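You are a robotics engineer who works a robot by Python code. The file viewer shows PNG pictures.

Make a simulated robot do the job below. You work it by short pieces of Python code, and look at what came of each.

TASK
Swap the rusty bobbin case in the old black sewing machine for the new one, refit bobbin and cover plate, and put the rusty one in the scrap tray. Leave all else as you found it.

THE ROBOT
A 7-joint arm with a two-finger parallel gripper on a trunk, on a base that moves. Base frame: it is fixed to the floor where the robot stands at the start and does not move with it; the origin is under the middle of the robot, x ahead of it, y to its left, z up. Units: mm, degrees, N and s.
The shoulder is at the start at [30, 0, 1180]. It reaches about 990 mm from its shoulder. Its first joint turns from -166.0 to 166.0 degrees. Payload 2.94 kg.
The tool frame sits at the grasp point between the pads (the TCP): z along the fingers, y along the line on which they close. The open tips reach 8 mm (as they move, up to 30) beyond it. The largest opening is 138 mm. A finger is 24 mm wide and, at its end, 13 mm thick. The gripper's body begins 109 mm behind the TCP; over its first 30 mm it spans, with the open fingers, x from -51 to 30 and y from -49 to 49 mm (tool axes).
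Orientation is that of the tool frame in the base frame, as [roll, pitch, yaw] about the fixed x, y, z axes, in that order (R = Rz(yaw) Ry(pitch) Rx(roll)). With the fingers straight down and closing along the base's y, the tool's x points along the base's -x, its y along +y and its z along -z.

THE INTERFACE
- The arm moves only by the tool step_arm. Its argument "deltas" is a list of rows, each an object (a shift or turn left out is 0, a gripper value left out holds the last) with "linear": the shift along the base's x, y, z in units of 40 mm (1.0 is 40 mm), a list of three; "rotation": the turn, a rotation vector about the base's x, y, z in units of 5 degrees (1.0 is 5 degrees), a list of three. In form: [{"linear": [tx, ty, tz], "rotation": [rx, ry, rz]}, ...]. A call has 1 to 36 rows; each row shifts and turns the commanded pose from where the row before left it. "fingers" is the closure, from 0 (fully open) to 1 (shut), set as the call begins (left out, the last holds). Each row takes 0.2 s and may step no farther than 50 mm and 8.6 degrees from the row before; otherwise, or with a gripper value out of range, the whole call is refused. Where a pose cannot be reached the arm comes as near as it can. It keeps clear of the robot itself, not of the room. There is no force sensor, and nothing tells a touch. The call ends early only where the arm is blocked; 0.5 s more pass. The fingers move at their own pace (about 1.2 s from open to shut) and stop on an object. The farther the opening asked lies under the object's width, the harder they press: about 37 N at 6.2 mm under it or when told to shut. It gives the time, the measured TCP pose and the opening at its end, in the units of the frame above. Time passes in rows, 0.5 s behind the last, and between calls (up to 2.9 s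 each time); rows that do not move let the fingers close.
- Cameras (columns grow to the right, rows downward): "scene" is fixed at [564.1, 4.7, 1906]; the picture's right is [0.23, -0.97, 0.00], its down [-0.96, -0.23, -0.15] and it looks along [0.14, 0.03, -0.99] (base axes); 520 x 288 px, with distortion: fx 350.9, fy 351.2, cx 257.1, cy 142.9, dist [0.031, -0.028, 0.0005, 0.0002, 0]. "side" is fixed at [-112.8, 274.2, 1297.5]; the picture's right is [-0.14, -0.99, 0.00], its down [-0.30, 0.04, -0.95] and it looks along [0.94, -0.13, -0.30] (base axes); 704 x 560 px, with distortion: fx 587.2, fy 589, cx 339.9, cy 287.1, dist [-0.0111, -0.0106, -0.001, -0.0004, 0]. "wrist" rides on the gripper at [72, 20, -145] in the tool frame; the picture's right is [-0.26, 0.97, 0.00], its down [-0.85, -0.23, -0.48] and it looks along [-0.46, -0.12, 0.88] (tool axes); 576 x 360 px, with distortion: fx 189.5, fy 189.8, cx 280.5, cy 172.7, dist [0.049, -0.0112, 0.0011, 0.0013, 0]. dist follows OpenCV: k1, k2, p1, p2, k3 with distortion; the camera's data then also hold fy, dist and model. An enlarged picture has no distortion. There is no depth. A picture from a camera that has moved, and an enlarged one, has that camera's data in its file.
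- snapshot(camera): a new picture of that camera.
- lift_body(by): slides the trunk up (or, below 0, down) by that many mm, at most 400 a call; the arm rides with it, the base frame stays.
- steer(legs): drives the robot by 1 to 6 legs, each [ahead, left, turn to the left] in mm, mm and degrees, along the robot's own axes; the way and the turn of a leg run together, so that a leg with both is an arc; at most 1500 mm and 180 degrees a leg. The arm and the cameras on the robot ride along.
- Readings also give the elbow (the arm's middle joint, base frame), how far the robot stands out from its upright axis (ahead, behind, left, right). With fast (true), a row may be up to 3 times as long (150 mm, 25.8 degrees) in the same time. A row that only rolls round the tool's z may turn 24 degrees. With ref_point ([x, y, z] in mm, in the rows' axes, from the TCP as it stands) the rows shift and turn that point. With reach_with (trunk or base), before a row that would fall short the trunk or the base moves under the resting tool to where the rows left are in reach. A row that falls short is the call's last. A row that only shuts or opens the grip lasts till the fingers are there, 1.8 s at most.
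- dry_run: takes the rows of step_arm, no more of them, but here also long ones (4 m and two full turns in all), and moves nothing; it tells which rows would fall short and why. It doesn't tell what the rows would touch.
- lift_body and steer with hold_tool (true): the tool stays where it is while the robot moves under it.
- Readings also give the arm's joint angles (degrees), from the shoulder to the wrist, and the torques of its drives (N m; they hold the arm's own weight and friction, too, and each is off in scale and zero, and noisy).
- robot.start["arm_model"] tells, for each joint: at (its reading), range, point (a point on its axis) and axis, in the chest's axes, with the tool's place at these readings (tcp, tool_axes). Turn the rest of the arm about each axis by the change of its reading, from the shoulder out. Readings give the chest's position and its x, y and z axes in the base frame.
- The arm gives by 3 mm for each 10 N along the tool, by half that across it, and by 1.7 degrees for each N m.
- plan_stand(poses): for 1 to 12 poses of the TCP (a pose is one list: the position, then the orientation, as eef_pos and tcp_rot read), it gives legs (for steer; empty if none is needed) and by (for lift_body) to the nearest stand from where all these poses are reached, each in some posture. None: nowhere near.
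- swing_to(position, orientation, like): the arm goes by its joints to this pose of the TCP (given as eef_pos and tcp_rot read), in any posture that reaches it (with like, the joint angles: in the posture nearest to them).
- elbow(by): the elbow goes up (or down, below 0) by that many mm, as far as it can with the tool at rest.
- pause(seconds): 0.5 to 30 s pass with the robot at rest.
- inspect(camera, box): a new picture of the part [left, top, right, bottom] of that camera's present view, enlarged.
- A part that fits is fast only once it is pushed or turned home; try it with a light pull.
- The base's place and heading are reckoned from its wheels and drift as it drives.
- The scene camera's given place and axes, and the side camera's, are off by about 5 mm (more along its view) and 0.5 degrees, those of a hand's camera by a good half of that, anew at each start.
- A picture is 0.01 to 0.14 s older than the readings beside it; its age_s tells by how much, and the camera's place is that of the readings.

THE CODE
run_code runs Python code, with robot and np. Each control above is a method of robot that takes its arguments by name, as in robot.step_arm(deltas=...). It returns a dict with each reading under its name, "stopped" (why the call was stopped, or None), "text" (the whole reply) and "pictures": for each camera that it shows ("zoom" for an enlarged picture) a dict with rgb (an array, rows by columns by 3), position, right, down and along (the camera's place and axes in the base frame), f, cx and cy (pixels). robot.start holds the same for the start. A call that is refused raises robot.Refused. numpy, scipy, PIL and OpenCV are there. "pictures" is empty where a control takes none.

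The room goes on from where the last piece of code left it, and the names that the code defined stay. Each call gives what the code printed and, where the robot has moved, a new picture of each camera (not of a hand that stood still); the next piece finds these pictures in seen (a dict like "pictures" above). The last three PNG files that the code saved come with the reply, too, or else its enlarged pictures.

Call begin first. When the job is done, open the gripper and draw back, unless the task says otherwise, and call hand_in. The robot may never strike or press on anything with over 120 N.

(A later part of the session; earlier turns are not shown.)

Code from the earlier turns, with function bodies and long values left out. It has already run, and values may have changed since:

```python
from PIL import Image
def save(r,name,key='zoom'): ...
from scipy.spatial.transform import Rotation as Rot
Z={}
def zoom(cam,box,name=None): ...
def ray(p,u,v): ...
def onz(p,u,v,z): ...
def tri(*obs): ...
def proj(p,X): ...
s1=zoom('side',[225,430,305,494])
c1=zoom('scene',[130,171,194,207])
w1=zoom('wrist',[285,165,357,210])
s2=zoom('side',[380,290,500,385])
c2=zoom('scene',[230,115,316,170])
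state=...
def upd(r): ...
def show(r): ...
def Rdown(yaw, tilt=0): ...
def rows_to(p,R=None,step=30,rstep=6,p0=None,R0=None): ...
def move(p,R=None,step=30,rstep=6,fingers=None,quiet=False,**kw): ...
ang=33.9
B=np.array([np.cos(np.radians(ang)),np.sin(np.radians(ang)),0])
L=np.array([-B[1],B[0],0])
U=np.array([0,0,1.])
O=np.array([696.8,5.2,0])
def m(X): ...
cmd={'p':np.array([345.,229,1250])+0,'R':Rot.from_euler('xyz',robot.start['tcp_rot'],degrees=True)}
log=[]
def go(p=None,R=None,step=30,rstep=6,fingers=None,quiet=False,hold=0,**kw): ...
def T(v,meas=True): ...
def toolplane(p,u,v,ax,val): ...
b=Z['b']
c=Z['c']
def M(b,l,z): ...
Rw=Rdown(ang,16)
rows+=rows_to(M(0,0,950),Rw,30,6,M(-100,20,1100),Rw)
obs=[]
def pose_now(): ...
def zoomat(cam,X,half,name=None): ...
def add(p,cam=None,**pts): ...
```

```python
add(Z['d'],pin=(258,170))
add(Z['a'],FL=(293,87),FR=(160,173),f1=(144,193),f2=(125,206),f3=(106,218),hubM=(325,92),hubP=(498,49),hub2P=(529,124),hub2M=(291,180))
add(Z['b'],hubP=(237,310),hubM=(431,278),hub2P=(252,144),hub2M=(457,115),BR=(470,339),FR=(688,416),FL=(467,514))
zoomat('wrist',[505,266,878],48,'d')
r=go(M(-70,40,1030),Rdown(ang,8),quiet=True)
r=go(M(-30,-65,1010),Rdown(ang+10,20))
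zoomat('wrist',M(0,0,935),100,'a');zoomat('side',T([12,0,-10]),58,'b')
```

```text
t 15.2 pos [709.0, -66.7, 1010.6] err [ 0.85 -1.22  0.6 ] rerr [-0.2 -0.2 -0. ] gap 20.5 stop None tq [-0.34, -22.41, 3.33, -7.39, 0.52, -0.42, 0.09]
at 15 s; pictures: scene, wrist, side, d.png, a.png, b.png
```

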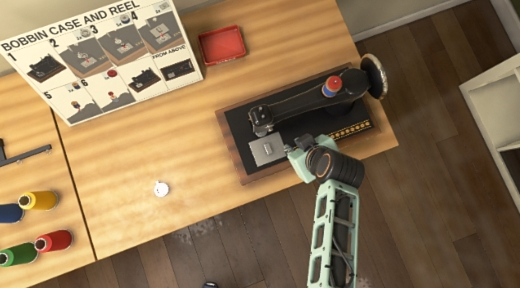

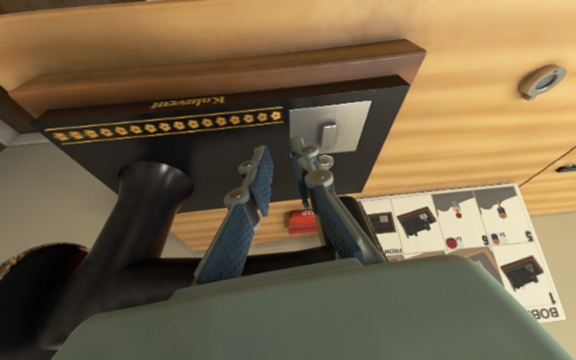

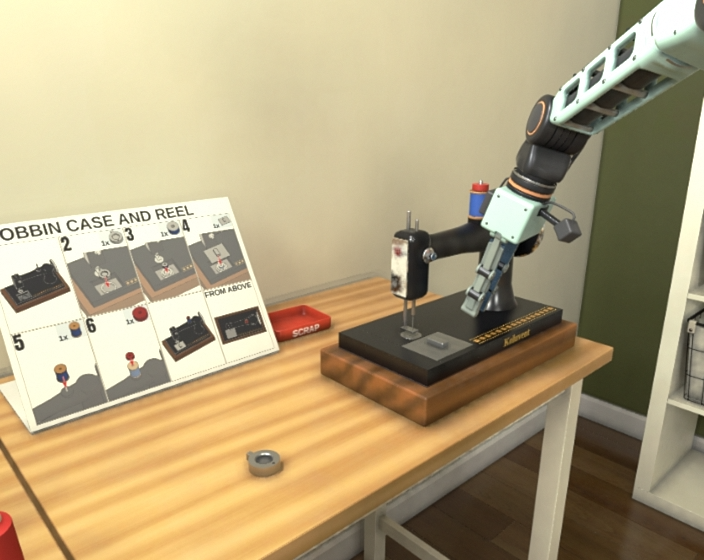

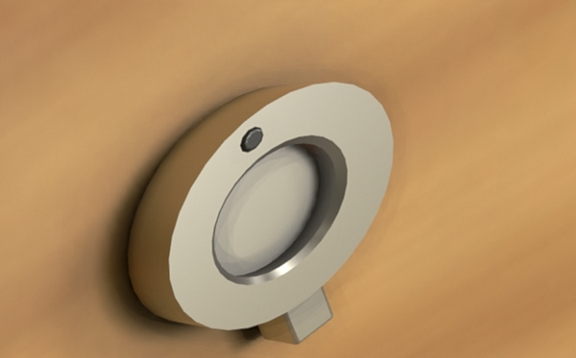

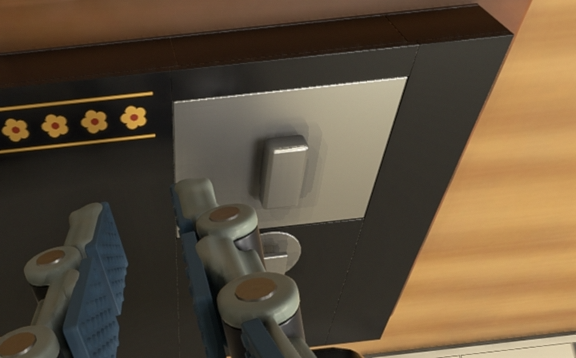

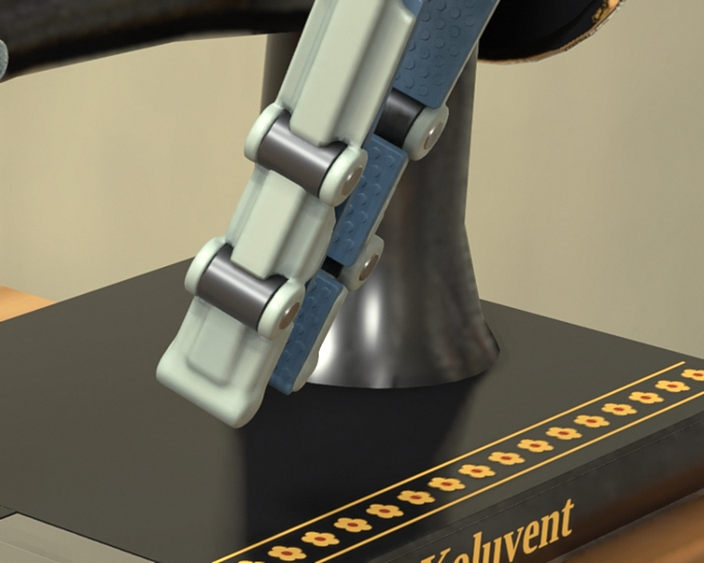

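```python
add(Z['d'],pin=(251,139))
add(Z['a'],FL=(407,77),FR=(173,101),BL=(364,217),f1=(134,117),f2=(94,121),f3=(55,125),hubM=(51,257),hubP=(225,213),hub2P=(255,289))
add(Z['b'],hubP=(290,315),hubM=(369,268),hub2P=(352,181),hub2M=(433,134))
zoomat('wrist',[505,266,878],48,'d')
r=go(M(-100,40,1050),Rdown(ang,16),quiet=True)
r=go([516,277,980],Rdown(ang,16))
zoomat('wrist',[516,277,878],60,'a');zoomat('side',T([12,0,-10]),58,'b')
```

```text
t 19.3 pos [518.2, 275.8, 978.7] err [ 2.2 -1.2 -1.3] rerr [-0.18 -0.24 -0.08] gap 20.5 stop None tq [-0.75, -17.64, 1.75, -6.29, 0.05, -0.6, 0.0]
at 19 s; pictures: scene, wrist, side, d.png, a.png, b.png
```

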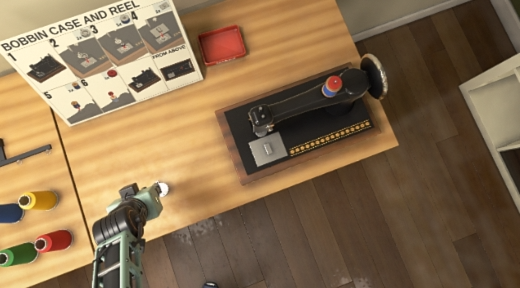

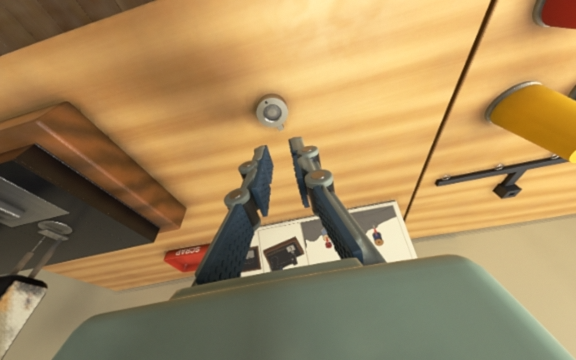

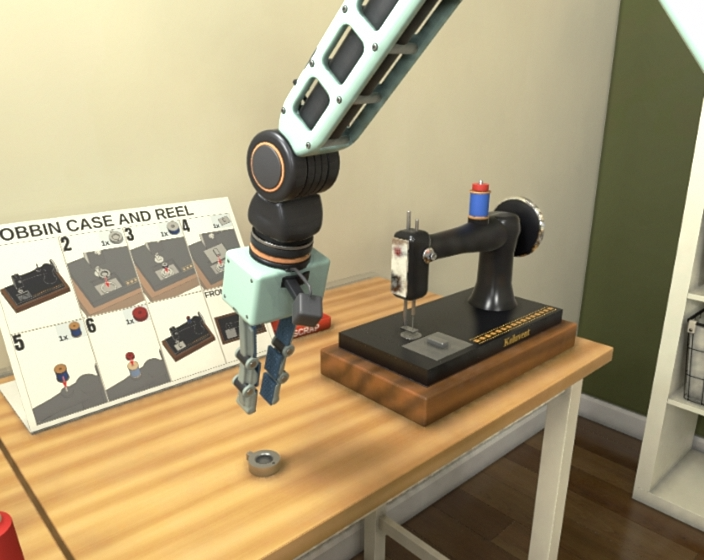

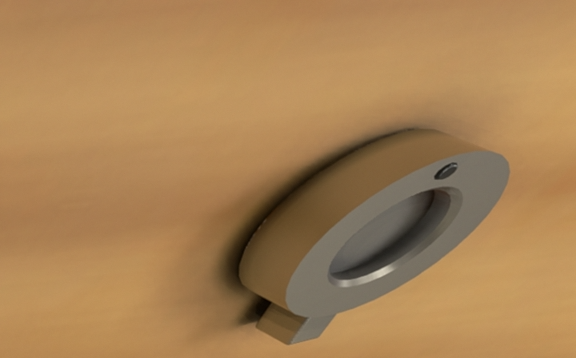

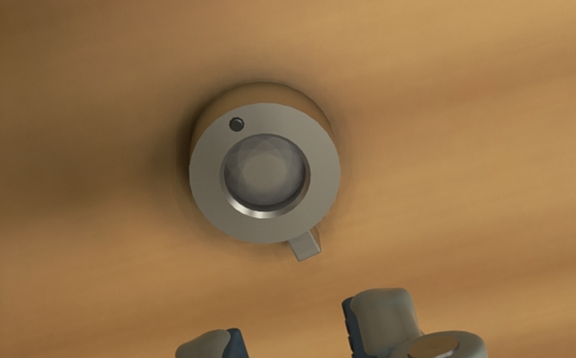

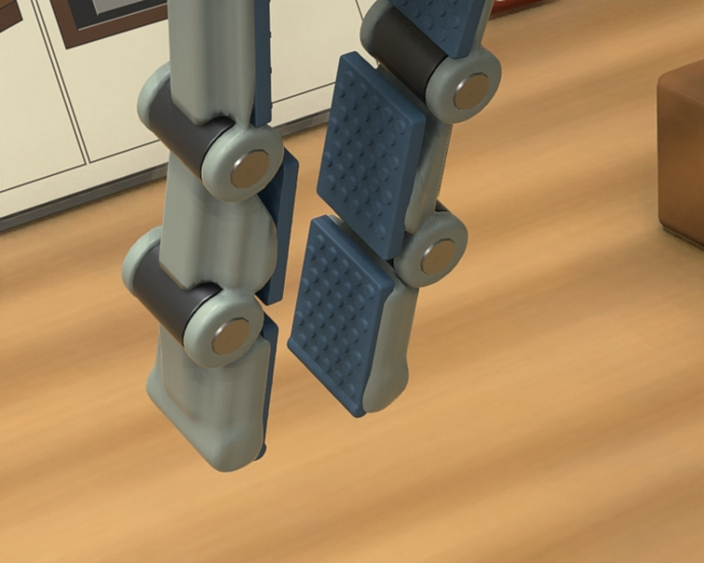

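```python
add(Z['d'],pin=(446,170))
add(Z['a'],pin=(236,124))
add(Z['b'],hubP=(231,336),hubM=(438,257),hub2P=(250,168),hub2M=(471,91))
Wcase=Z['a']
def camR(p): return np.array([p['right'],p['down'],p['along']]).T
done=set()
for cam,p,k,uv in obs:
    if cam=='wrist' and id(p) not in done:
        done.add(id(p)); q=p['pose']
        print(q['R'].inv().apply(p['position']-q['pos']), np.degrees((q['R'].inv()*Rot.from_matrix(camR(p))).as_rotvec()))
```

```text
[  73.22   17.63 -143.16] [-19.97 -26.06 102.71]
[  74.14   19.54 -143.53] [-19.95 -26.06 102.68]
[  71.43   18.23 -143.22] [-20.15 -26.3  102.55]
[  74.14   19.54 -143.53] [-19.95 -26.06 102.68]
[  72.14   18.86 -143.8 ] [-20.01 -26.02 102.77]
[  72.14   18.86 -143.8 ] [-20.01 -26.02 102.77]
[  74.21   18.73 -144.81] [-19.99 -25.93 102.69]
[  74.21   18.73 -144.81] [-19.99 -25.93 102.69]
[  74.51   19.67 -145.16] [-19.92 -26.18 102.73]
at 19 s; pictures: none, as the robot has not moved
```

```python
done=set()
for cam,p,k,uv in obs:
    if cam=='wrist' and id(p) not in done:
        done.add(id(p)); q=p['pose']
        print(q['cR'].inv().apply(p['position']-q['cp']), np.degrees((q['cR'].inv()*Rot.from_matrix(camR(p))).as_rotvec()), q['cR'].inv().apply(q['pos']-q['cp']))
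am=robot.start['arm_model']
def fk(r):
    q=np.array(r['joint angles']);P=np.array(am['tcp'],float);Rr=Rot.from_matrix(np.array(am['tool_axes']).T)
    for i in range(6,-1,-1):
        ax=np.array(am['axis'][i]);ax=ax/np.linalg.norm(ax);rr=Rot.from_rotvec(ax*np.radians(q[i]-am['at'][i]));pt=np.array(am['point'][i])
        P=pt+rr.apply(P-pt);Rr=rr*Rr
    return P+np.array(r['chest position']),Rr
for p,R,r in log: print(np.array(r['eef_pos'])-p, fk(r)[0]-p, np.degrees((fk(r)[1]*R.inv()).as_rotvec()),r['chest position'])
```

```text
[  72.51   17.28 -142.  ] [-20.16 -26.17 102.59] [-1.24 -0.23  0.9 ]
[  74.01   20.3  -145.02] [-19.85 -26.19 102.73] [-0.1   0.31 -1.53]
[  71.43   18.23 -143.22] [-20.15 -26.3  102.55] [0. 0. 0.]
[  74.01   20.3  -145.02] [-19.85 -26.19 102.73] [-0.1   0.31 -1.53]
[  71.93   18.14 -143.2 ] [-19.93 -26.12 102.53] [-0.27 -0.9   0.54]
[  71.93   18.14 -143.2 ] [-19.93 -26.12 102.53] [-0.27 -0.9   0.54]
[  74.25   17.82 -145.36] [-19.82 -26.14 102.52] [ 0.01 -1.46 -0.64]
[  74.25   17.82 -145.36] [-19.82 -26.14 102.52] [ 0.01 -1.46 -0.64]
[  74.01   18.21 -143.35] [-19.81 -26.52 102.64] [-0.75 -2.22  1.57]
[ 1.6 -0.5 -0.3] [ 1.01 -1.16 -1.29] [0.21 0.07 0.41] [-0.2, 1.0, 1179.7]
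[ 1.2 -0.4 -0.9] [ 0.13 -0.09 -0.65] [-0.01 -0.26  0.2 ] [-0.4, 1.0, 1179.7]
[-0.44  0.07  1.5 ] [-0.66  0.82  0.79] [-0.07 -0.19 -0.02] [-0.6, 1.1, 1179.5]
[ 0.55 -0.79 -0.5 ] [ 0.63 -1.24 -0.38] [-0.08 -0.13  0.13] [-0.5, 0.7, 1179.5]
[ 0.41 -2.56  0.5 ] [-0.38 -2.15 -0.  ] [-0.   -0.2   0.13] [-0.4, 1.2, 1179.5]
[ 0.85 -1.22  0.6 ] [ 0.59 -0.51  1.15] [-0.09 -0.17  0.14] [-0.5, 1.0, 1179.5]
[-1.79 -1.83  0.1 ] [-0.98 -2.01 -0.88] [-0.08 -0.42 -0.13] [-0.2, 0.9, 1179.5]
[ 2.2 -1.2 -1.3] [ 1.17 -0.52 -0.3 ] [-0.16 -0.36 -0.09] [-0.5, 0.6, 1179.5]
at 19 s; pictures: none, as the robot has not moved
```

```python
from scipy.optimize import least_squares
Wp0=np.array([73.,18.6,-143.9]);WR0=Rot.from_rotvec(np.radians([-20.0,-26.1,102.67]))
toolpts=['hubP','hubM','hub2P','hub2M','hubPb']
def pkey(p): return tuple(np.round(p['pose']['pos'],1))
def pose_prior(ps):
    q=ps[0]['pose']; P=[q['pos'],q['cp']+np.array([.4,-.8,0])]; Rs=[q['R'],Rot.from_rotvec(np.radians([-.05,-.15,.05]))*q['cR']]
    for p in ps:
        if p.get('cam')=='wrist':
            Rt=Rot.from_matrix(camR(p))*WR0.inv(); Rs.append(Rt); P.append(p['position']-q['R'].apply(Wp0)); break
    return np.mean(P,0),Rot.concatenate(Rs).mean()
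cal={}
def BA(verbose=True):
    for cam,p,k,uv in obs: p['cam']=cam
    poses={}
    for cam,p,k,uv in obs:
        if cam=='wrist' or k in toolpts: poses.setdefault(pkey(p),[]).append(p)
    pk=list(poses); pri=[pose_prior(poses[k]) for k in pk]
    names=sorted({k for _,_,k,_ in obs if k not in toolpts})
    X0=[tri(*[(p,*uv) for c,p,k,uv in obs if k==n])[0] for n in names]
    x0=np.r_[np.zeros(18),[13,24.1,-7.4,27,-47],np.zeros(6*len(pk)),np.ravel(X0)]
    def unpack(x):
        C={c:x[6*i:6*i+6] for i,c in enumerate(['wrist','side','scene'])}
        h=x[18:23];tp={'hubP':[h[0],h[1],h[2]],'hubM':[h[0],-h[1],h[2]],'hub2P':[h[0],h[3],h[4]],'hub2M':[h[0],-h[3],h[4]],'hubPb':[-h[0],h[1],h[2]]}
        D=x[23:23+6*len(pk)].reshape(-1,6); X=dict(zip(names,x[23+6*len(pk):].reshape(-1,3)))
        PP={k:(pri[i][0]+D[i,:3],Rot.from_rotvec(np.radians(D[i,3:]))*pri[i][1]) for i,k in enumerate(pk)}
        return C,tp,D,X,PP
    def res(x,raw=False):
        C,tp,D,X,PP=unpack(x);out=[]
        for cam,p,k,uv in obs:
            P=(PP[pkey(p)][0]+PP[pkey(p)][1].apply(tp[k])) if k in toolpts else X[k]
            dR=Rot.from_rotvec(np.radians(C[cam][3:]))
            if cam=='wrist':
                t,Rt=PP[pkey(p)];o=t+Rt.apply(Wp0+C[cam][:3]);Rc=(Rt*WR0*dR).as_matrix()
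            else: o=p['position']+C[cam][:3];Rc=camR(p)@dR.as_matrix()
            c=(P-o)@Rc; out+=[p['f']*c[0]/c[2]+p['cx']-uv[0],p['f']*c[1]/c[2]+p['cy']-uv[1]]
        if raw: return np.array(out).reshape(-1,2)
        return np.r_[np.array(out)/0.9,C['wrist']/[3,3,3,.35,.35,.35],C['side']/[6,5,5,.5,.5,.5],C['scene']/[5,5,7,.5,.5,.5],(D/[.5,.5,.5,.1,.1,.1]).ravel()]
    s=least_squares(res,x0,loss='soft_l1',f_scale=2)
    C,tp,D,X,PP=unpack(s.x);cal.update(C=C,tp=tp,X=X,PP=PP)
    if verbose:
        print(C,tp,D,sep='\n');rr=res(s.x,True);print('rms',rr.std())
        for o,e in zip(obs,rr):
            if abs(e).max()>2: print(o[0],o[2],o[3],e)
        for k in X: print(k,X[k],m(X[k]))
BA()
```

```text
{'wrist': array([-2.32, -0.5 ,  1.23, -0.44,  0.25,  0.23]), 'side': array([-0.22,  0.3 ,  0.74,  0.02,  0.31,  0.  ]), 'scene': array([ 2.1 , -1.26, -9.28,  0.1 ,  0.2 ,  0.54])}
{'hubP': [np.float64(13.095410496607219), np.float64(24.106702309590606), np.float64(-8.284158747789386)], 'hubM': [np.float64(13.095410496607219), np.float64(-24.106702309590606), np.float64(-8.284158747789386)], 'hub2P': [np.float64(13.095410496607219), np.float64(25.085226702288164), np.float64(-48.46935733708392)], 'hub2M': [np.float64(13.095410496607219), np.float64(-25.085226702288164), np.float64(-48.46935733708392)], 'hubPb': [np.float64(-13.095410496607219), np.float64(24.106702309590606), np.float64(-8.284158747789386)]}
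[[ 0.09  0.22  0.2   0.01  0.   -0.01]
 [-0.22  0.01  0.    0.04 -0.04 -0.03]
 [-0.07 -0.14 -0.05 -0.02  0.02 -0.01]
 [-0.44 -0.28 -0.17 -0.03  0.01  0.06]
 [ 0.31  0.09  0.14  0.04  0.04  0.07]
 [ 0.28  0.1  -0.09 -0.01 -0.02 -0.01]]
rms 0.5768268684337559
side hub2M (477, 75) [-2.19  0.46]
wrist FR (160, 173) [-2.12  0.8 ]
BL [704.26  56.79 935.21] [ 34.96  38.66 935.21]
BR [753.3  -16.79 934.74] [ 34.63 -49.76 934.74]
FL [645.49  18.01 934.48] [-35.44  39.25 934.48]
FR [694.14 -56.04 934.52] [-36.37 -49.35 934.52]
f1 [706.41 -66.14 935.21] [-31.81 -64.58 935.21]
f2 [714.89 -78.89 934.99] [-31.89 -79.89 934.99]
f3 [723.   -91.3  934.85] [-32.08 -94.71 934.85]
pin [512.64 264.11 874.14] [ -8.45 317.62 874.14]
at 19 s; pictures: none, as the robot has not moved
```

```python
def fix(p,cam=None):
    cam=cam or p['cam']; C=cal['C'][cam]; q=dict(p); dR=Rot.from_rotvec(np.radians(C[3:]))
    if cam=='wrist':
        t,Rt=cal['PP'].get(pkey(p)) or pose_prior([p])
        q['position']=t+Rt.apply(Wp0+C[:3]);Rc=(Rt*WR0*dR).as_matrix(); q['tool']=(t,Rt)
    else: q['position']=p['position']+C[:3];Rc=camR(p)@dR.as_matrix()
    q['right'],q['down'],q['along']=Rc.T
    return q
ang=33.45
B=np.array([np.cos(np.radians(ang)),np.sin(np.radians(ang)),0]);L=np.array([-B[1],B[0],0])
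O=np.mean([cal['X'][k] for k in('FL','FR','BL','BR')],0);zb=O[2];O[2]=0;print(O,zb)
S1,C1,WC=fix(s1,'side'),fix(c1,'scene'),fix(Wcase)
print('lug',tri((S1,188,204),(C1,208,87),(WC,321,252)),tri((S1,221,184),(C1,225,77),(WC,300,261)))
def circfit(P):
    P=np.array(P);A=np.c_[2*P[:,:2],np.ones(len(P))];s=np.linalg.lstsq(A,(P[:,:2]**2).sum(1),rcond=None)[0]
    r=np.sqrt(s[2]+s[0]**2+s[1]**2);return s[:2],r,np.linalg.norm(P[:,:2]-s[:2],axis=1)-r
for z in (872,873,874):
    print(z,circfit([onz(S1,*u,z) for u in [(205,255),(486,245),(355,172),(335,332)]]),circfit([onz(WC,*u,z) for u in [(190,175),(340,172),(264,103),(266,244)]]))
for z in (855,857,859):
    print('bottom',z,circfit([onz(S1,*u,z) for u in [(335,413),(250,397),(440,390)]]))
S2,C2=fix(s2,'side'),fix(c2,'scene')
for n,pa,pb in [('knob c',(338,294),(234,177))]: print(n,m(tri((S2,*pa),(C2,*pb))[0]))
a=zoomat('side',M(15,0,1000),90,'a');b=zoomat('scene',M(15,0,1000),43,'b')
```

```text
[699.3    0.49   0.  ] 934.7358837025948
lug (array([542.1 , 297.58, 871.58]), array([0.16, 0.13, 0.28])) (array([546.88, 292.8 , 871.26]), array([0.06, 0.29, 0.35]))
872 (array([526.51, 275.18]), np.float64(19.7201014926092), array([ 0.15,  0.15, -0.15, -0.15])) (array([525.13, 275.9 ]), np.float64(19.84746167508179), array([-0.08, -0.08,  0.09,  0.08]))
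873 (array([525.01, 275.18]), np.float64(19.673836502039244), array([ 0.15,  0.15, -0.15, -0.15])) (array([524.65, 275.7 ]), np.float64(19.7591262451065), array([-0.08, -0.08,  0.09,  0.08]))
874 (array([523.51, 275.18]), np.float64(19.62757151143779), array([ 0.15,  0.15, -0.15, -0.15])) (array([524.17, 275.5 ]), np.float64(19.670790815123492), array([-0.08, -0.08,  0.09,  0.08]))
bottom 855 (array([534.53, 274.67]), np.float64(22.184747311044664), array([ 0., -0., -0.]))
bottom 857 (array([531.61, 274.67]), np.float64(22.084645216237163), array([-0., -0., -0.]))
bottom 859 (array([528.69, 274.67]), np.float64(21.984543121429), array([-0., -0., -0.]))
knob c [ -0.44   0.74 943.89]
at 19 s; pictures: a.png, b.png
```

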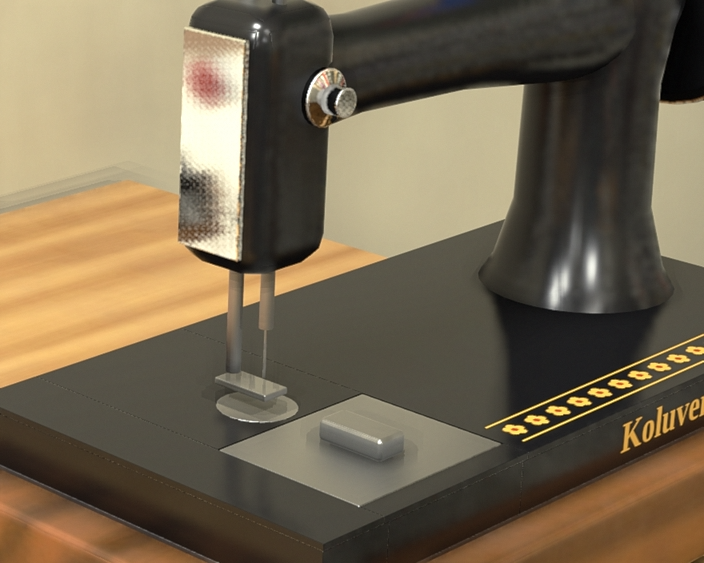

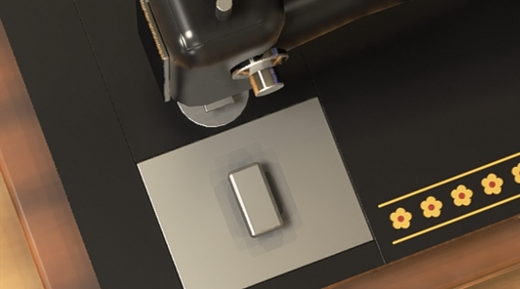

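```python
a,b=fix(a),fix(b)
for n,pa,pb in [('tension end',(345,101),(267,90)),('face top front',(247,40),(165,63)),('foot',(287,389),(236,104))]:
    X,e=tri((a,*pa),(b,*pb));print(n,m(X),e)
for uv in [(320,418),(345,410),(404,431),(380,441)]: print('knob',m(onz(a,*uv,943.9)))
for uv in [(227,170),(261,162),(283,226),(249,238)]: print('knob',m(onz(b,*uv,943)))
Rw=Rdown(ang,16)
def tcp_for(P,R,ztool=30): return np.array(P)-R.apply([0,0,ztool])
r=go(M(-110,100,1030),Rw,fingers=0.76,quiet=True)
r=go(tcp_for(M(-10,0,975),Rw),Rw,step=20)
zoomat('side',M(0,0,1040),120,'a');zoomat('wrist',M(0,0,945),60,'b');zoomat('scene',M(15,0,1050),43,'c')
```

```text
tension end [  24.52   -9.61 1070.45] [0.35 0.35]
face top front [  44.24   26.29 1096.91] [0.8 0.8]
foot [ 44.27  -6.86 944.07] [0.82 0.82]
knob [ 15.99   6.99 943.9 ]
knob [ 14.73  -7.04 943.9 ]
knob [-14.74  -7.56 943.9 ]
knob [-14.77   7.44 943.9 ]
knob [ 16.77   7.22 943.  ]
knob [ 14.75  -8.55 943.  ]
knob [-16.12  -7.38 943.  ]
knob [-15.79   8.97 943.  ]
t 23.3 pos [683.7, -10.2, 1002.0] err [-0.35 -0.62 -1.84] rerr [-0.03 -0.14  0.02] gap 33.6 stop None tq [-0.79, -20.72, 2.39, -7.67, 0.1, -0.47, -0.01]
at 23 s; pictures: scene, wrist, side, a.png, b.png, c.png
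```

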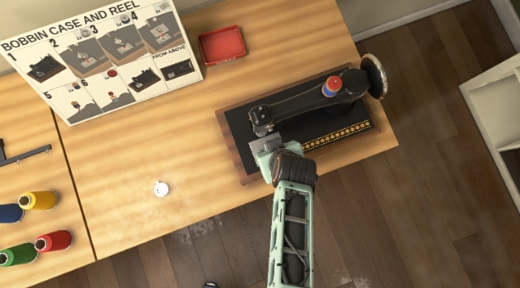

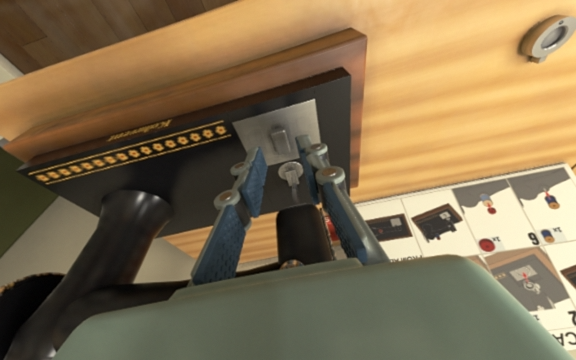

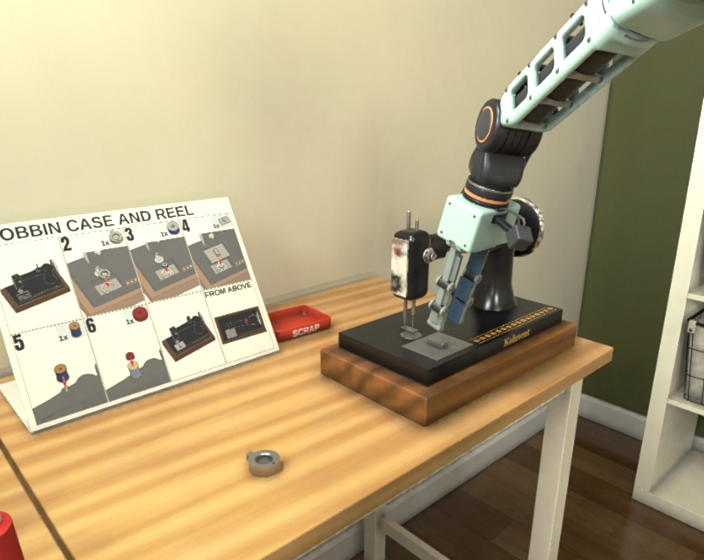

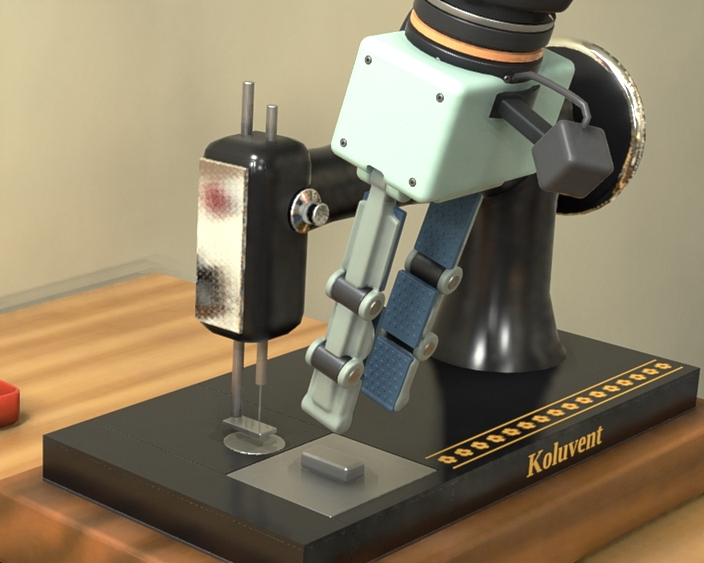

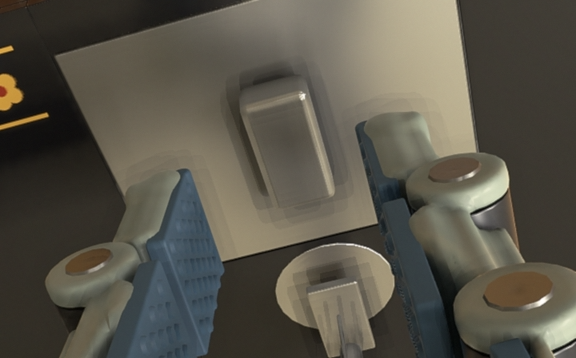

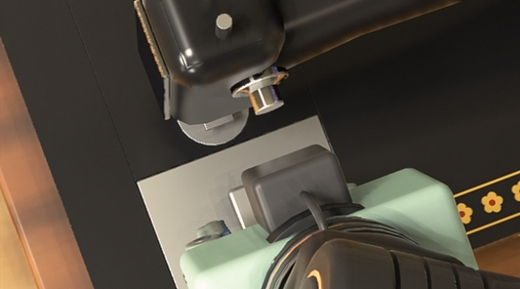

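```python
OFF=np.array([.3,-.7,0])   # mean of (measured - commanded)
def tipgo(P,R,zt=29.3,**kw): return go(tcp_for(P,R,zt)-OFF,R,**kw)
def tipnow(zt=29.3): return m(T([0,0,zt]))
Rp=Rdown(ang,10)
r=tipgo(M(-2,0,960),Rp,step=10,rstep=3,quiet=True)
r=tipgo(M(0,0,940),Rp,step=6)
print(tipnow())
zoomat('side',M(0,0,1040),120,'a');zoomat('wrist',M(0,0,945),60,'b');zoomat('side',M(0,0,945),58,'c')
```

```text
t 25.4 pos [694.0, -2.2, 969.7] err [-0.75 -0.59  0.85] rerr [-0.08 -0.41  0.2 ] gap 33.6 stop None tq [-1.06, -23.3, 2.13, -7.19, 0.02, -0.35, 0.08]
[ -0.66   0.54 940.87]
at 25 s; pictures: scene, wrist, side, a.png, b.png, c.png
```

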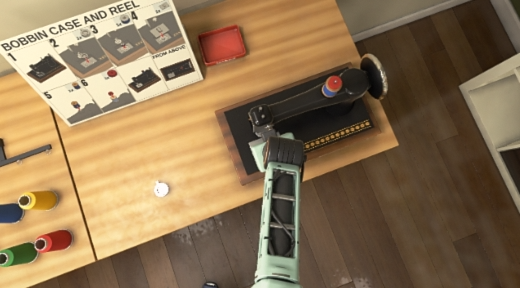

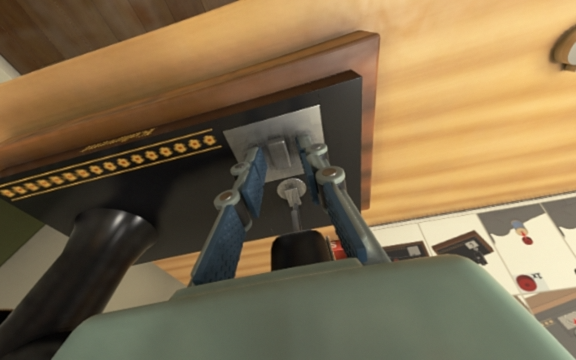

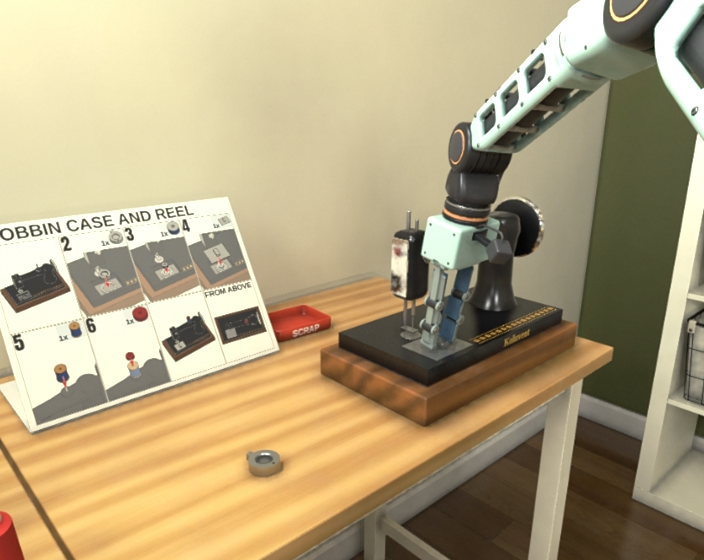

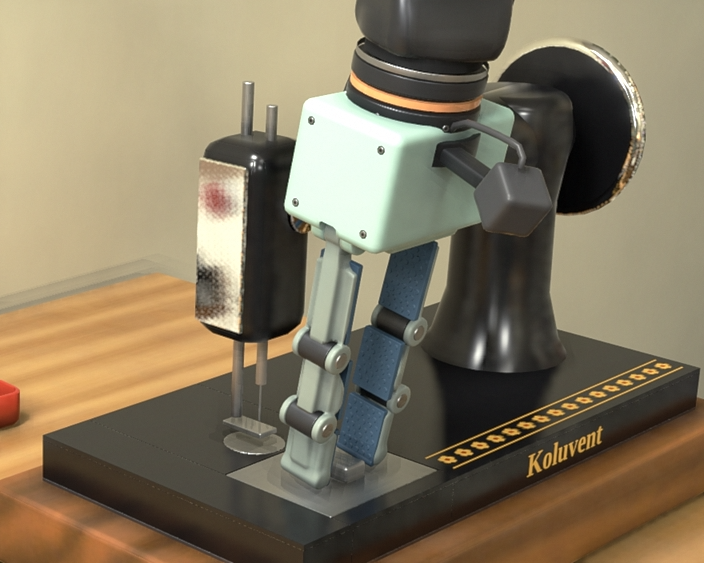

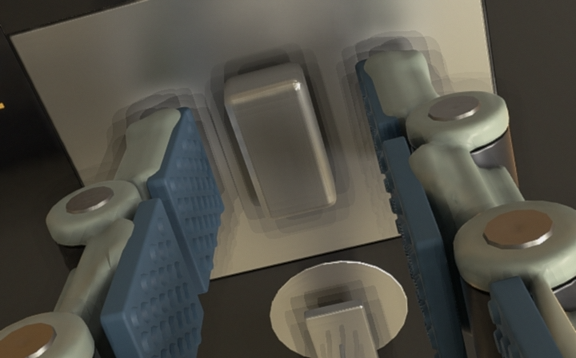

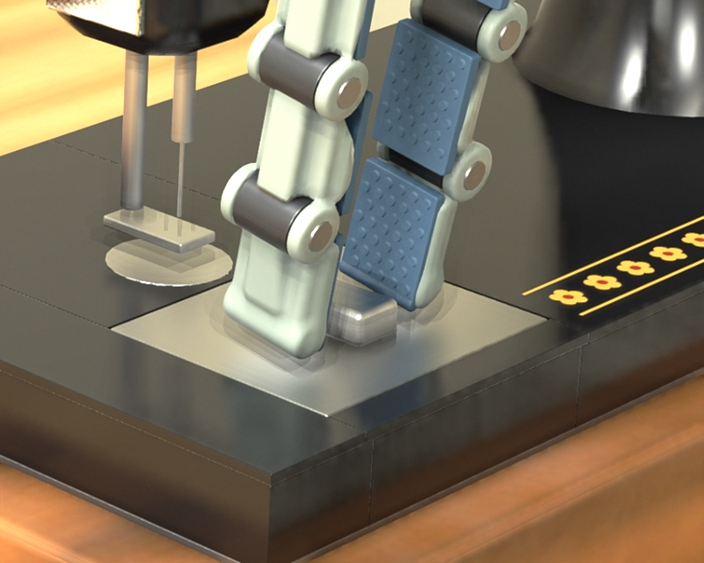

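```python
c=fix(Z['c']);b=fix(Z['b'])
g=33.6
print(proj(c,T([13.1,13.85+g/2,-7.8])),proj(c,T([13.1,-13.85-g/2,-7.8])),'seen (321,236),(474,176)')
print(proj(b,cal['X']['FR']),'seen 11,35')
r=tipgo(M(0,0,937.6),Rp,step=6)
r=go(fingers=0.96,hold=3)
plate_pick=dict(p=cmd['p'].copy(),R=cmd['R'],r=r)
print(tipnow())
Wplate0=zoomat('wrist',M(0,0,938),75,'b');Splate0=zoomat('side',M(0,0,945),58,'c')
```

```text
[322.32 230.19] [475.73 169.32] seen (321,236),(474,176)
[11.54 31.06] seen 11,35
t 26.1 pos [693.1, -3.4, 965.7] err [-1.65 -1.79 -0.75] rerr [-0.11 -0.55  0.08] gap 33.6 stop None tq [-0.31, -22.04, 2.21, -6.49, 0.16, -0.13, 0.02]
t 27.4 pos [693.1, -3.9, 965.6] err [-1.65 -2.29 -0.85] rerr [-0.05 -0.63 -0.02] gap 16.0 stop None tq [-1.82, -22.3, 2.8, -6.95, 0.4, -0.19, 0.05]
[ -2.25  -0.45 936.79]
at 27 s; pictures: scene, wrist, side, b.png, c.png
```

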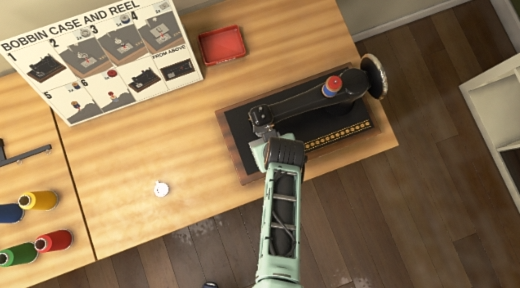

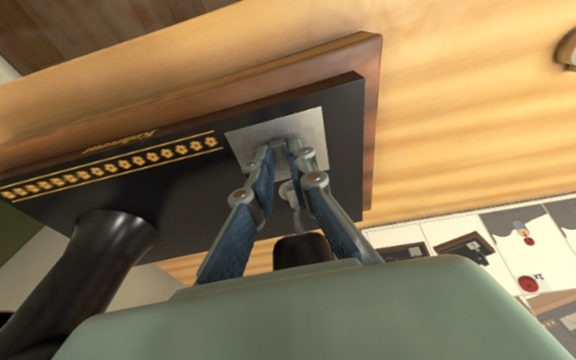

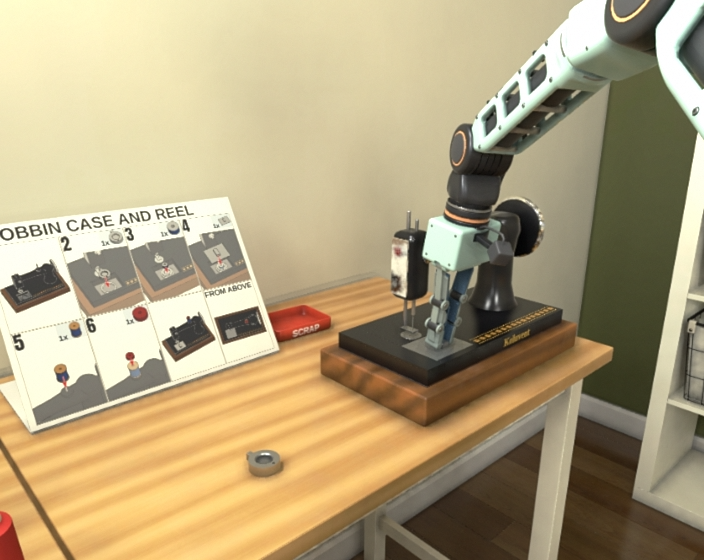

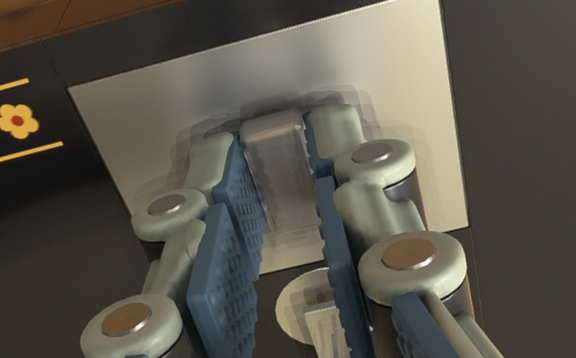

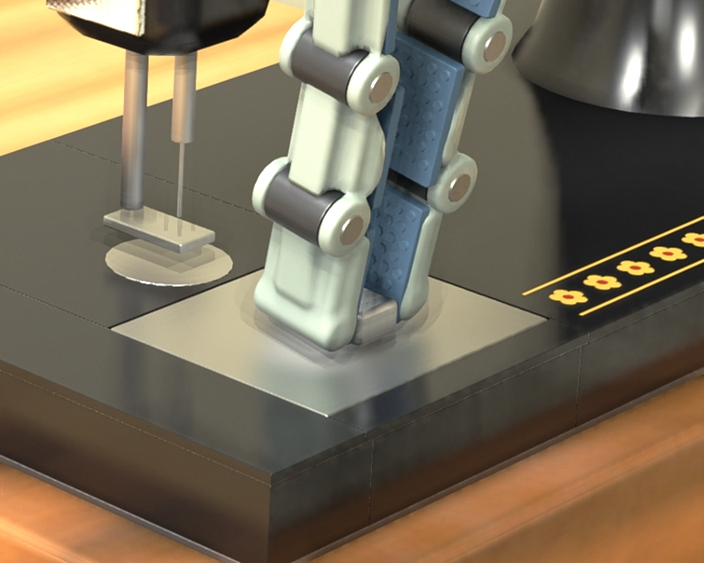

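```python
r=go(cmd['p']+[0,0,15],step=3)
print(tipnow())
Wplate1=zoomat('wrist',M(0,0,953),75,'b');zoomat('side',M(0,0,945),58,'c')
```

```text
t 28.8 pos [694.7, -3.6, 982.6] err [-0.05 -1.99  1.15] rerr [-0.11 -0.55 -0.12] gap 17.0 stop None tq [-0.62, -22.5, 2.33, -7.22, 0.16, -0.37, 0.03]
[ -0.8   -1.09 953.78]
at 29 s; pictures: scene, wrist, side, b.png, c.png
```

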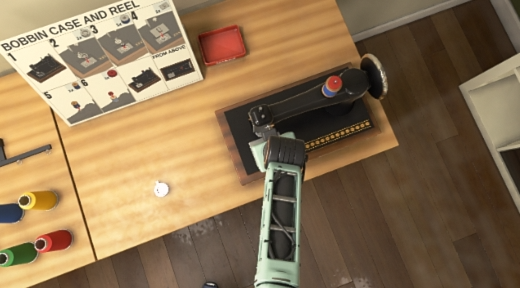

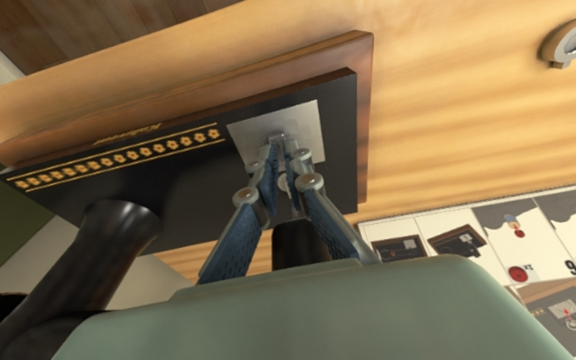

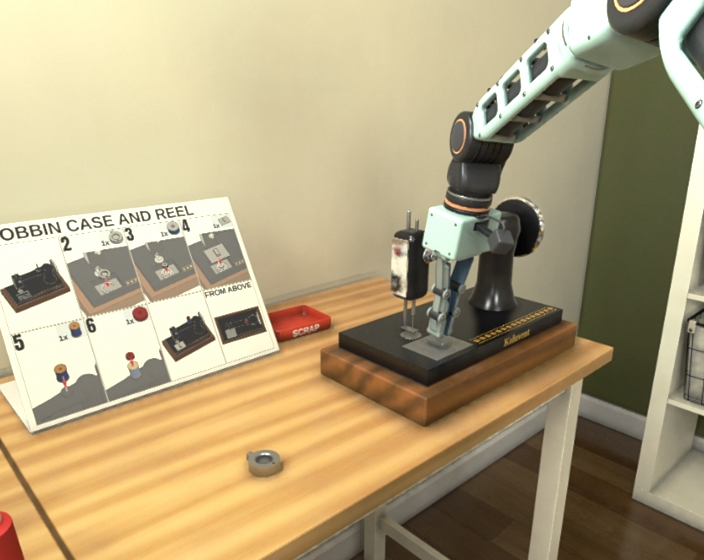

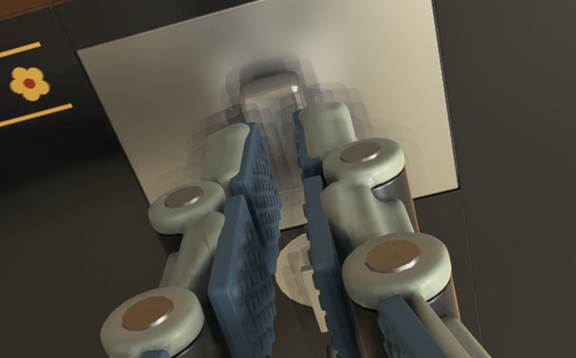

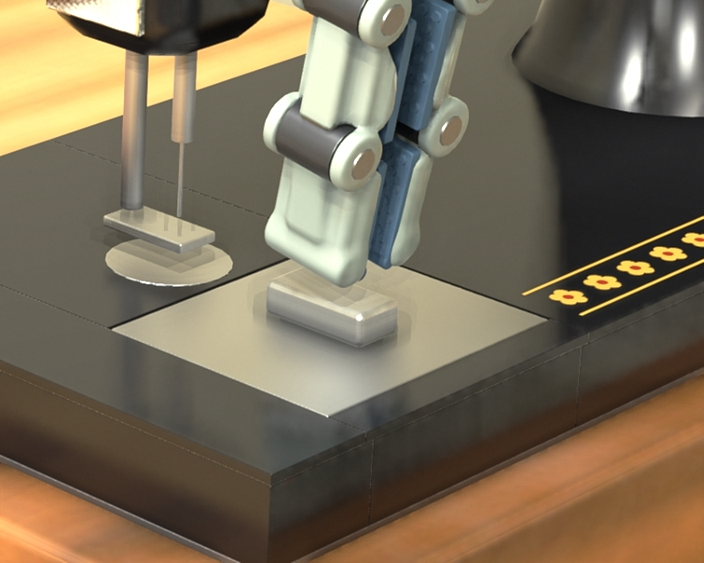

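```python
print(r['text'])
im=Image.fromarray(r['pictures']['side']['rgb']).crop((385,285,495,375)).resize((770,630),Image.BICUBIC);im.save('a.png')
im=Image.fromarray(r['pictures']['wrist']['rgb']).crop((205,85,355,215)).resize((750,650),Image.BICUBIC);im.save('b.png')
rr=robot.pause(seconds=0.5);print(rr['text'])
zoomat('side',M(0,0,940),45,'c')
```

```text
clock: 28.8
eef_pos: [694.7, -3.6, 982.6]
tcp_rot: [-179.6, 10.4, -146.6]
finger_gap: 17.0
joint angles: [12.9, 51.4, 18.7, 68.3, -10.9, 53.5, -29.8]
joint torques: [-0.62, -22.5, 2.33, -7.22, 0.16, -0.37, 0.03]
elbow: [326.9, -55.7, 1377.4]
joints allow a turn about the tool's z of: [230.0, -160.0]
trunk travel left (down, up): [-400.0, 54.0]
robot x, y, heading: [-0.7, -1.0, -0.0]
stands out: [727.0, 283.0, 283.0, 283.0]
chest position: [-0.5, -0.1, 1180.9]
chest axes: [[1.0, 0.0, 0.0002], [0.0, 1.0, 0.0], [-0.0002, 0.0, 1.0]]
Traceback (most recent call last):
  File "code22", line 3, in <module>
    im=Image.fromarray(r['pictures']['side']['rgb']).crop((385,285,495,375)).resize((770,630),Image.BICUBIC);im.save('a.png')
                       ~~~~~~~~~~~~~^^^^^^^^
KeyError: 'side'
at 29 s; pictures: none, as the robot has not moved
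```

```python
print(r['pictures'].keys())
rr=robot.pause(seconds=0.5);print(rr['text'])
zoomat('side',M(0,0,940),45,'c');zoomat('wrist',M(0,0,940),70,'b')
```

```text
dict_keys([])
clock: 29.5
eef_pos: [693.6, -3.5, 981.6]
tcp_rot: [-179.6, 10.3, -146.5]
finger_gap: 4.8
joint angles: [13.0, 51.4, 18.7, 68.3, -10.9, 53.5, -29.8]
joint torques: [-0.86, -22.33, 2.28, -7.44, 0.13, -0.31, 0.05]
elbow: [326.9, -55.7, 1377.4]
trunk travel left (down, up): [-400.0, 54.0]
robot x, y, heading: [-0.7, -1.0, -0.0]
stands out: [727.0, 283.0, 283.0, 283.0]
chest position: [-0.3, -0.1, 1180.8]
chest axes: [[1.0, 0.0, 0.0], [0.0, 1.0, 0.0], [0.0, 0.0, 1.0]]
at 29 s; pictures: scene, wrist, side, c.png, b.png
```

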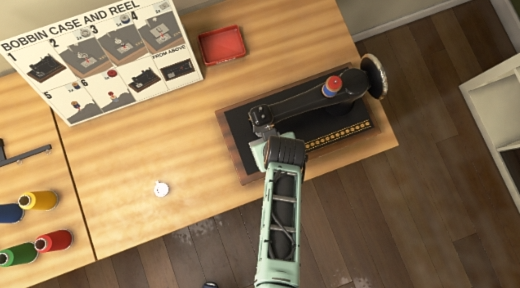

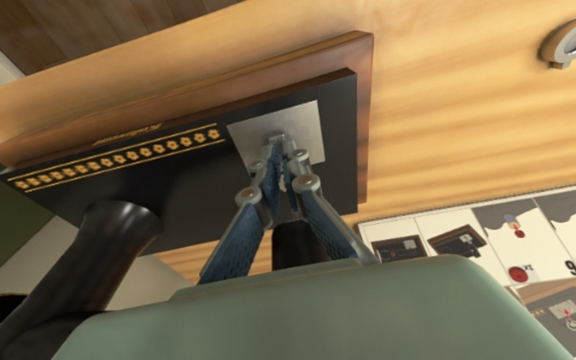

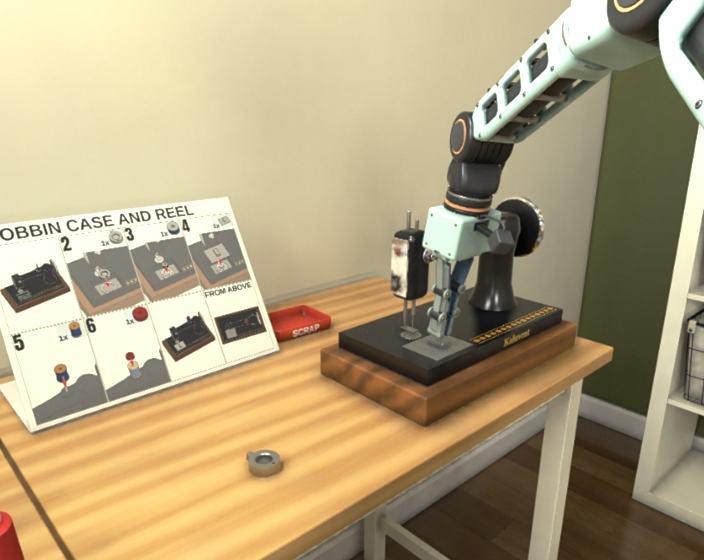

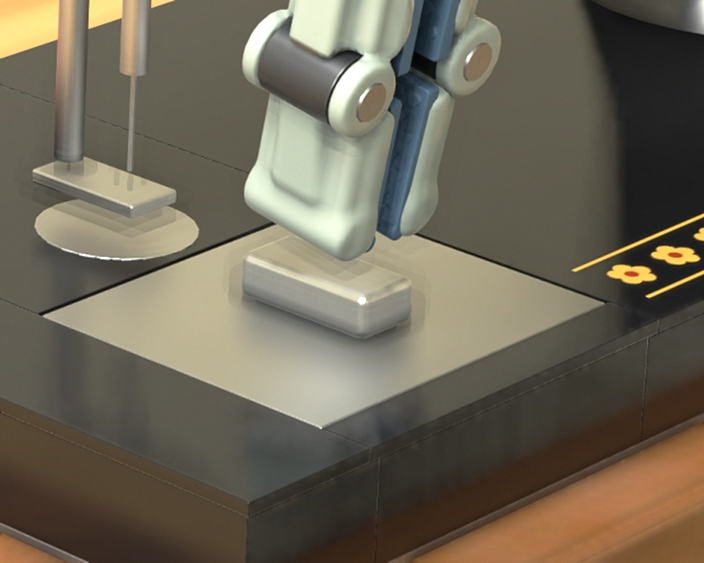

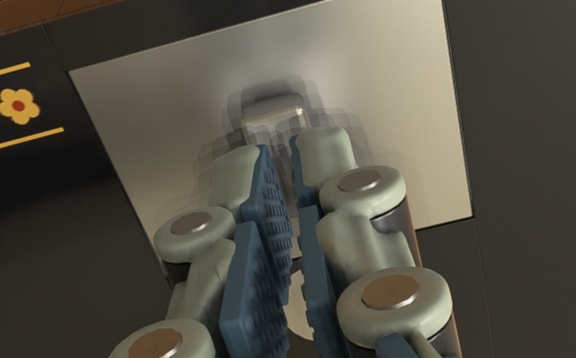

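```python
upd(rr)
def wtool(p,u,v,ax,val):
    q=fix(p);t,Rt=q['tool'];o,d=ray(q,u,v);o=Rt.inv().apply(o-t);d=Rt.inv().apply(d)
    return o+d*(val-o[ax])/d[ax]
for n,uv,x in [('hubM',(166,204),13.1),('hubP',(371,151),13.1),('hub2M',(126,318),13.1),('hub2P',(408,254),13.1),('tipM',(234,133),11),('tipP',(305,114),11),('padtopM',(215,193),11),('padtopP',(314,172),11)]:
    print(n,wtool(Wplate0,*uv,0,x))
print()
for n,uv,x in [('hubM',(178,197),13.1),('hubP',(360,153),13.1),('hub2M',(147,311),13.1),('hub2P',(392,256),13.1),('tipM',(252,124),11),('tipP',(296,110),11)]:
    print(n,wtool(Wplate1,*uv,0,x))
sp=fix(Splate0)
print('low corner pad M',m(tri((sp,411,319),(fix(Wplate0),234,133))[0]))
Image.fromarray(Splate0['rgb']).crop((230,180,500,400)).resize((1080,880),Image.BICUBIC).save('a.png')
Image.fromarray(Wplate0['rgb']).crop((130,70,430,290)).resize((1200,880),Image.BICUBIC).save('b.png')
```

```text
hubM [ 13.1  -21.54  -8.62]
hubP [13.1  21.5  -7.95]
hub2M [ 13.1  -22.5  -48.64]
hub2P [ 13.1   22.4  -49.12]
tipM [11.   -9.67 29.28]
tipP [11.    8.68 29.61]
padtopM [ 11.   -11.99  -4.42]
padtopP [11.    9.36 -6.37]

hubM [ 13.1  -19.44  -9.13]
hubP [13.1  18.16 -9.98]
hub2M [ 13.1  -19.29 -49.19]
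hub2P [ 13.1   19.17 -49.75]
tipM [11.   -5.83 28.42]
tipP [11.    5.42 30.22]
low corner pad M [-15.68 -10.05 939.03]
at 29 s; pictures: a.png, b.png
```

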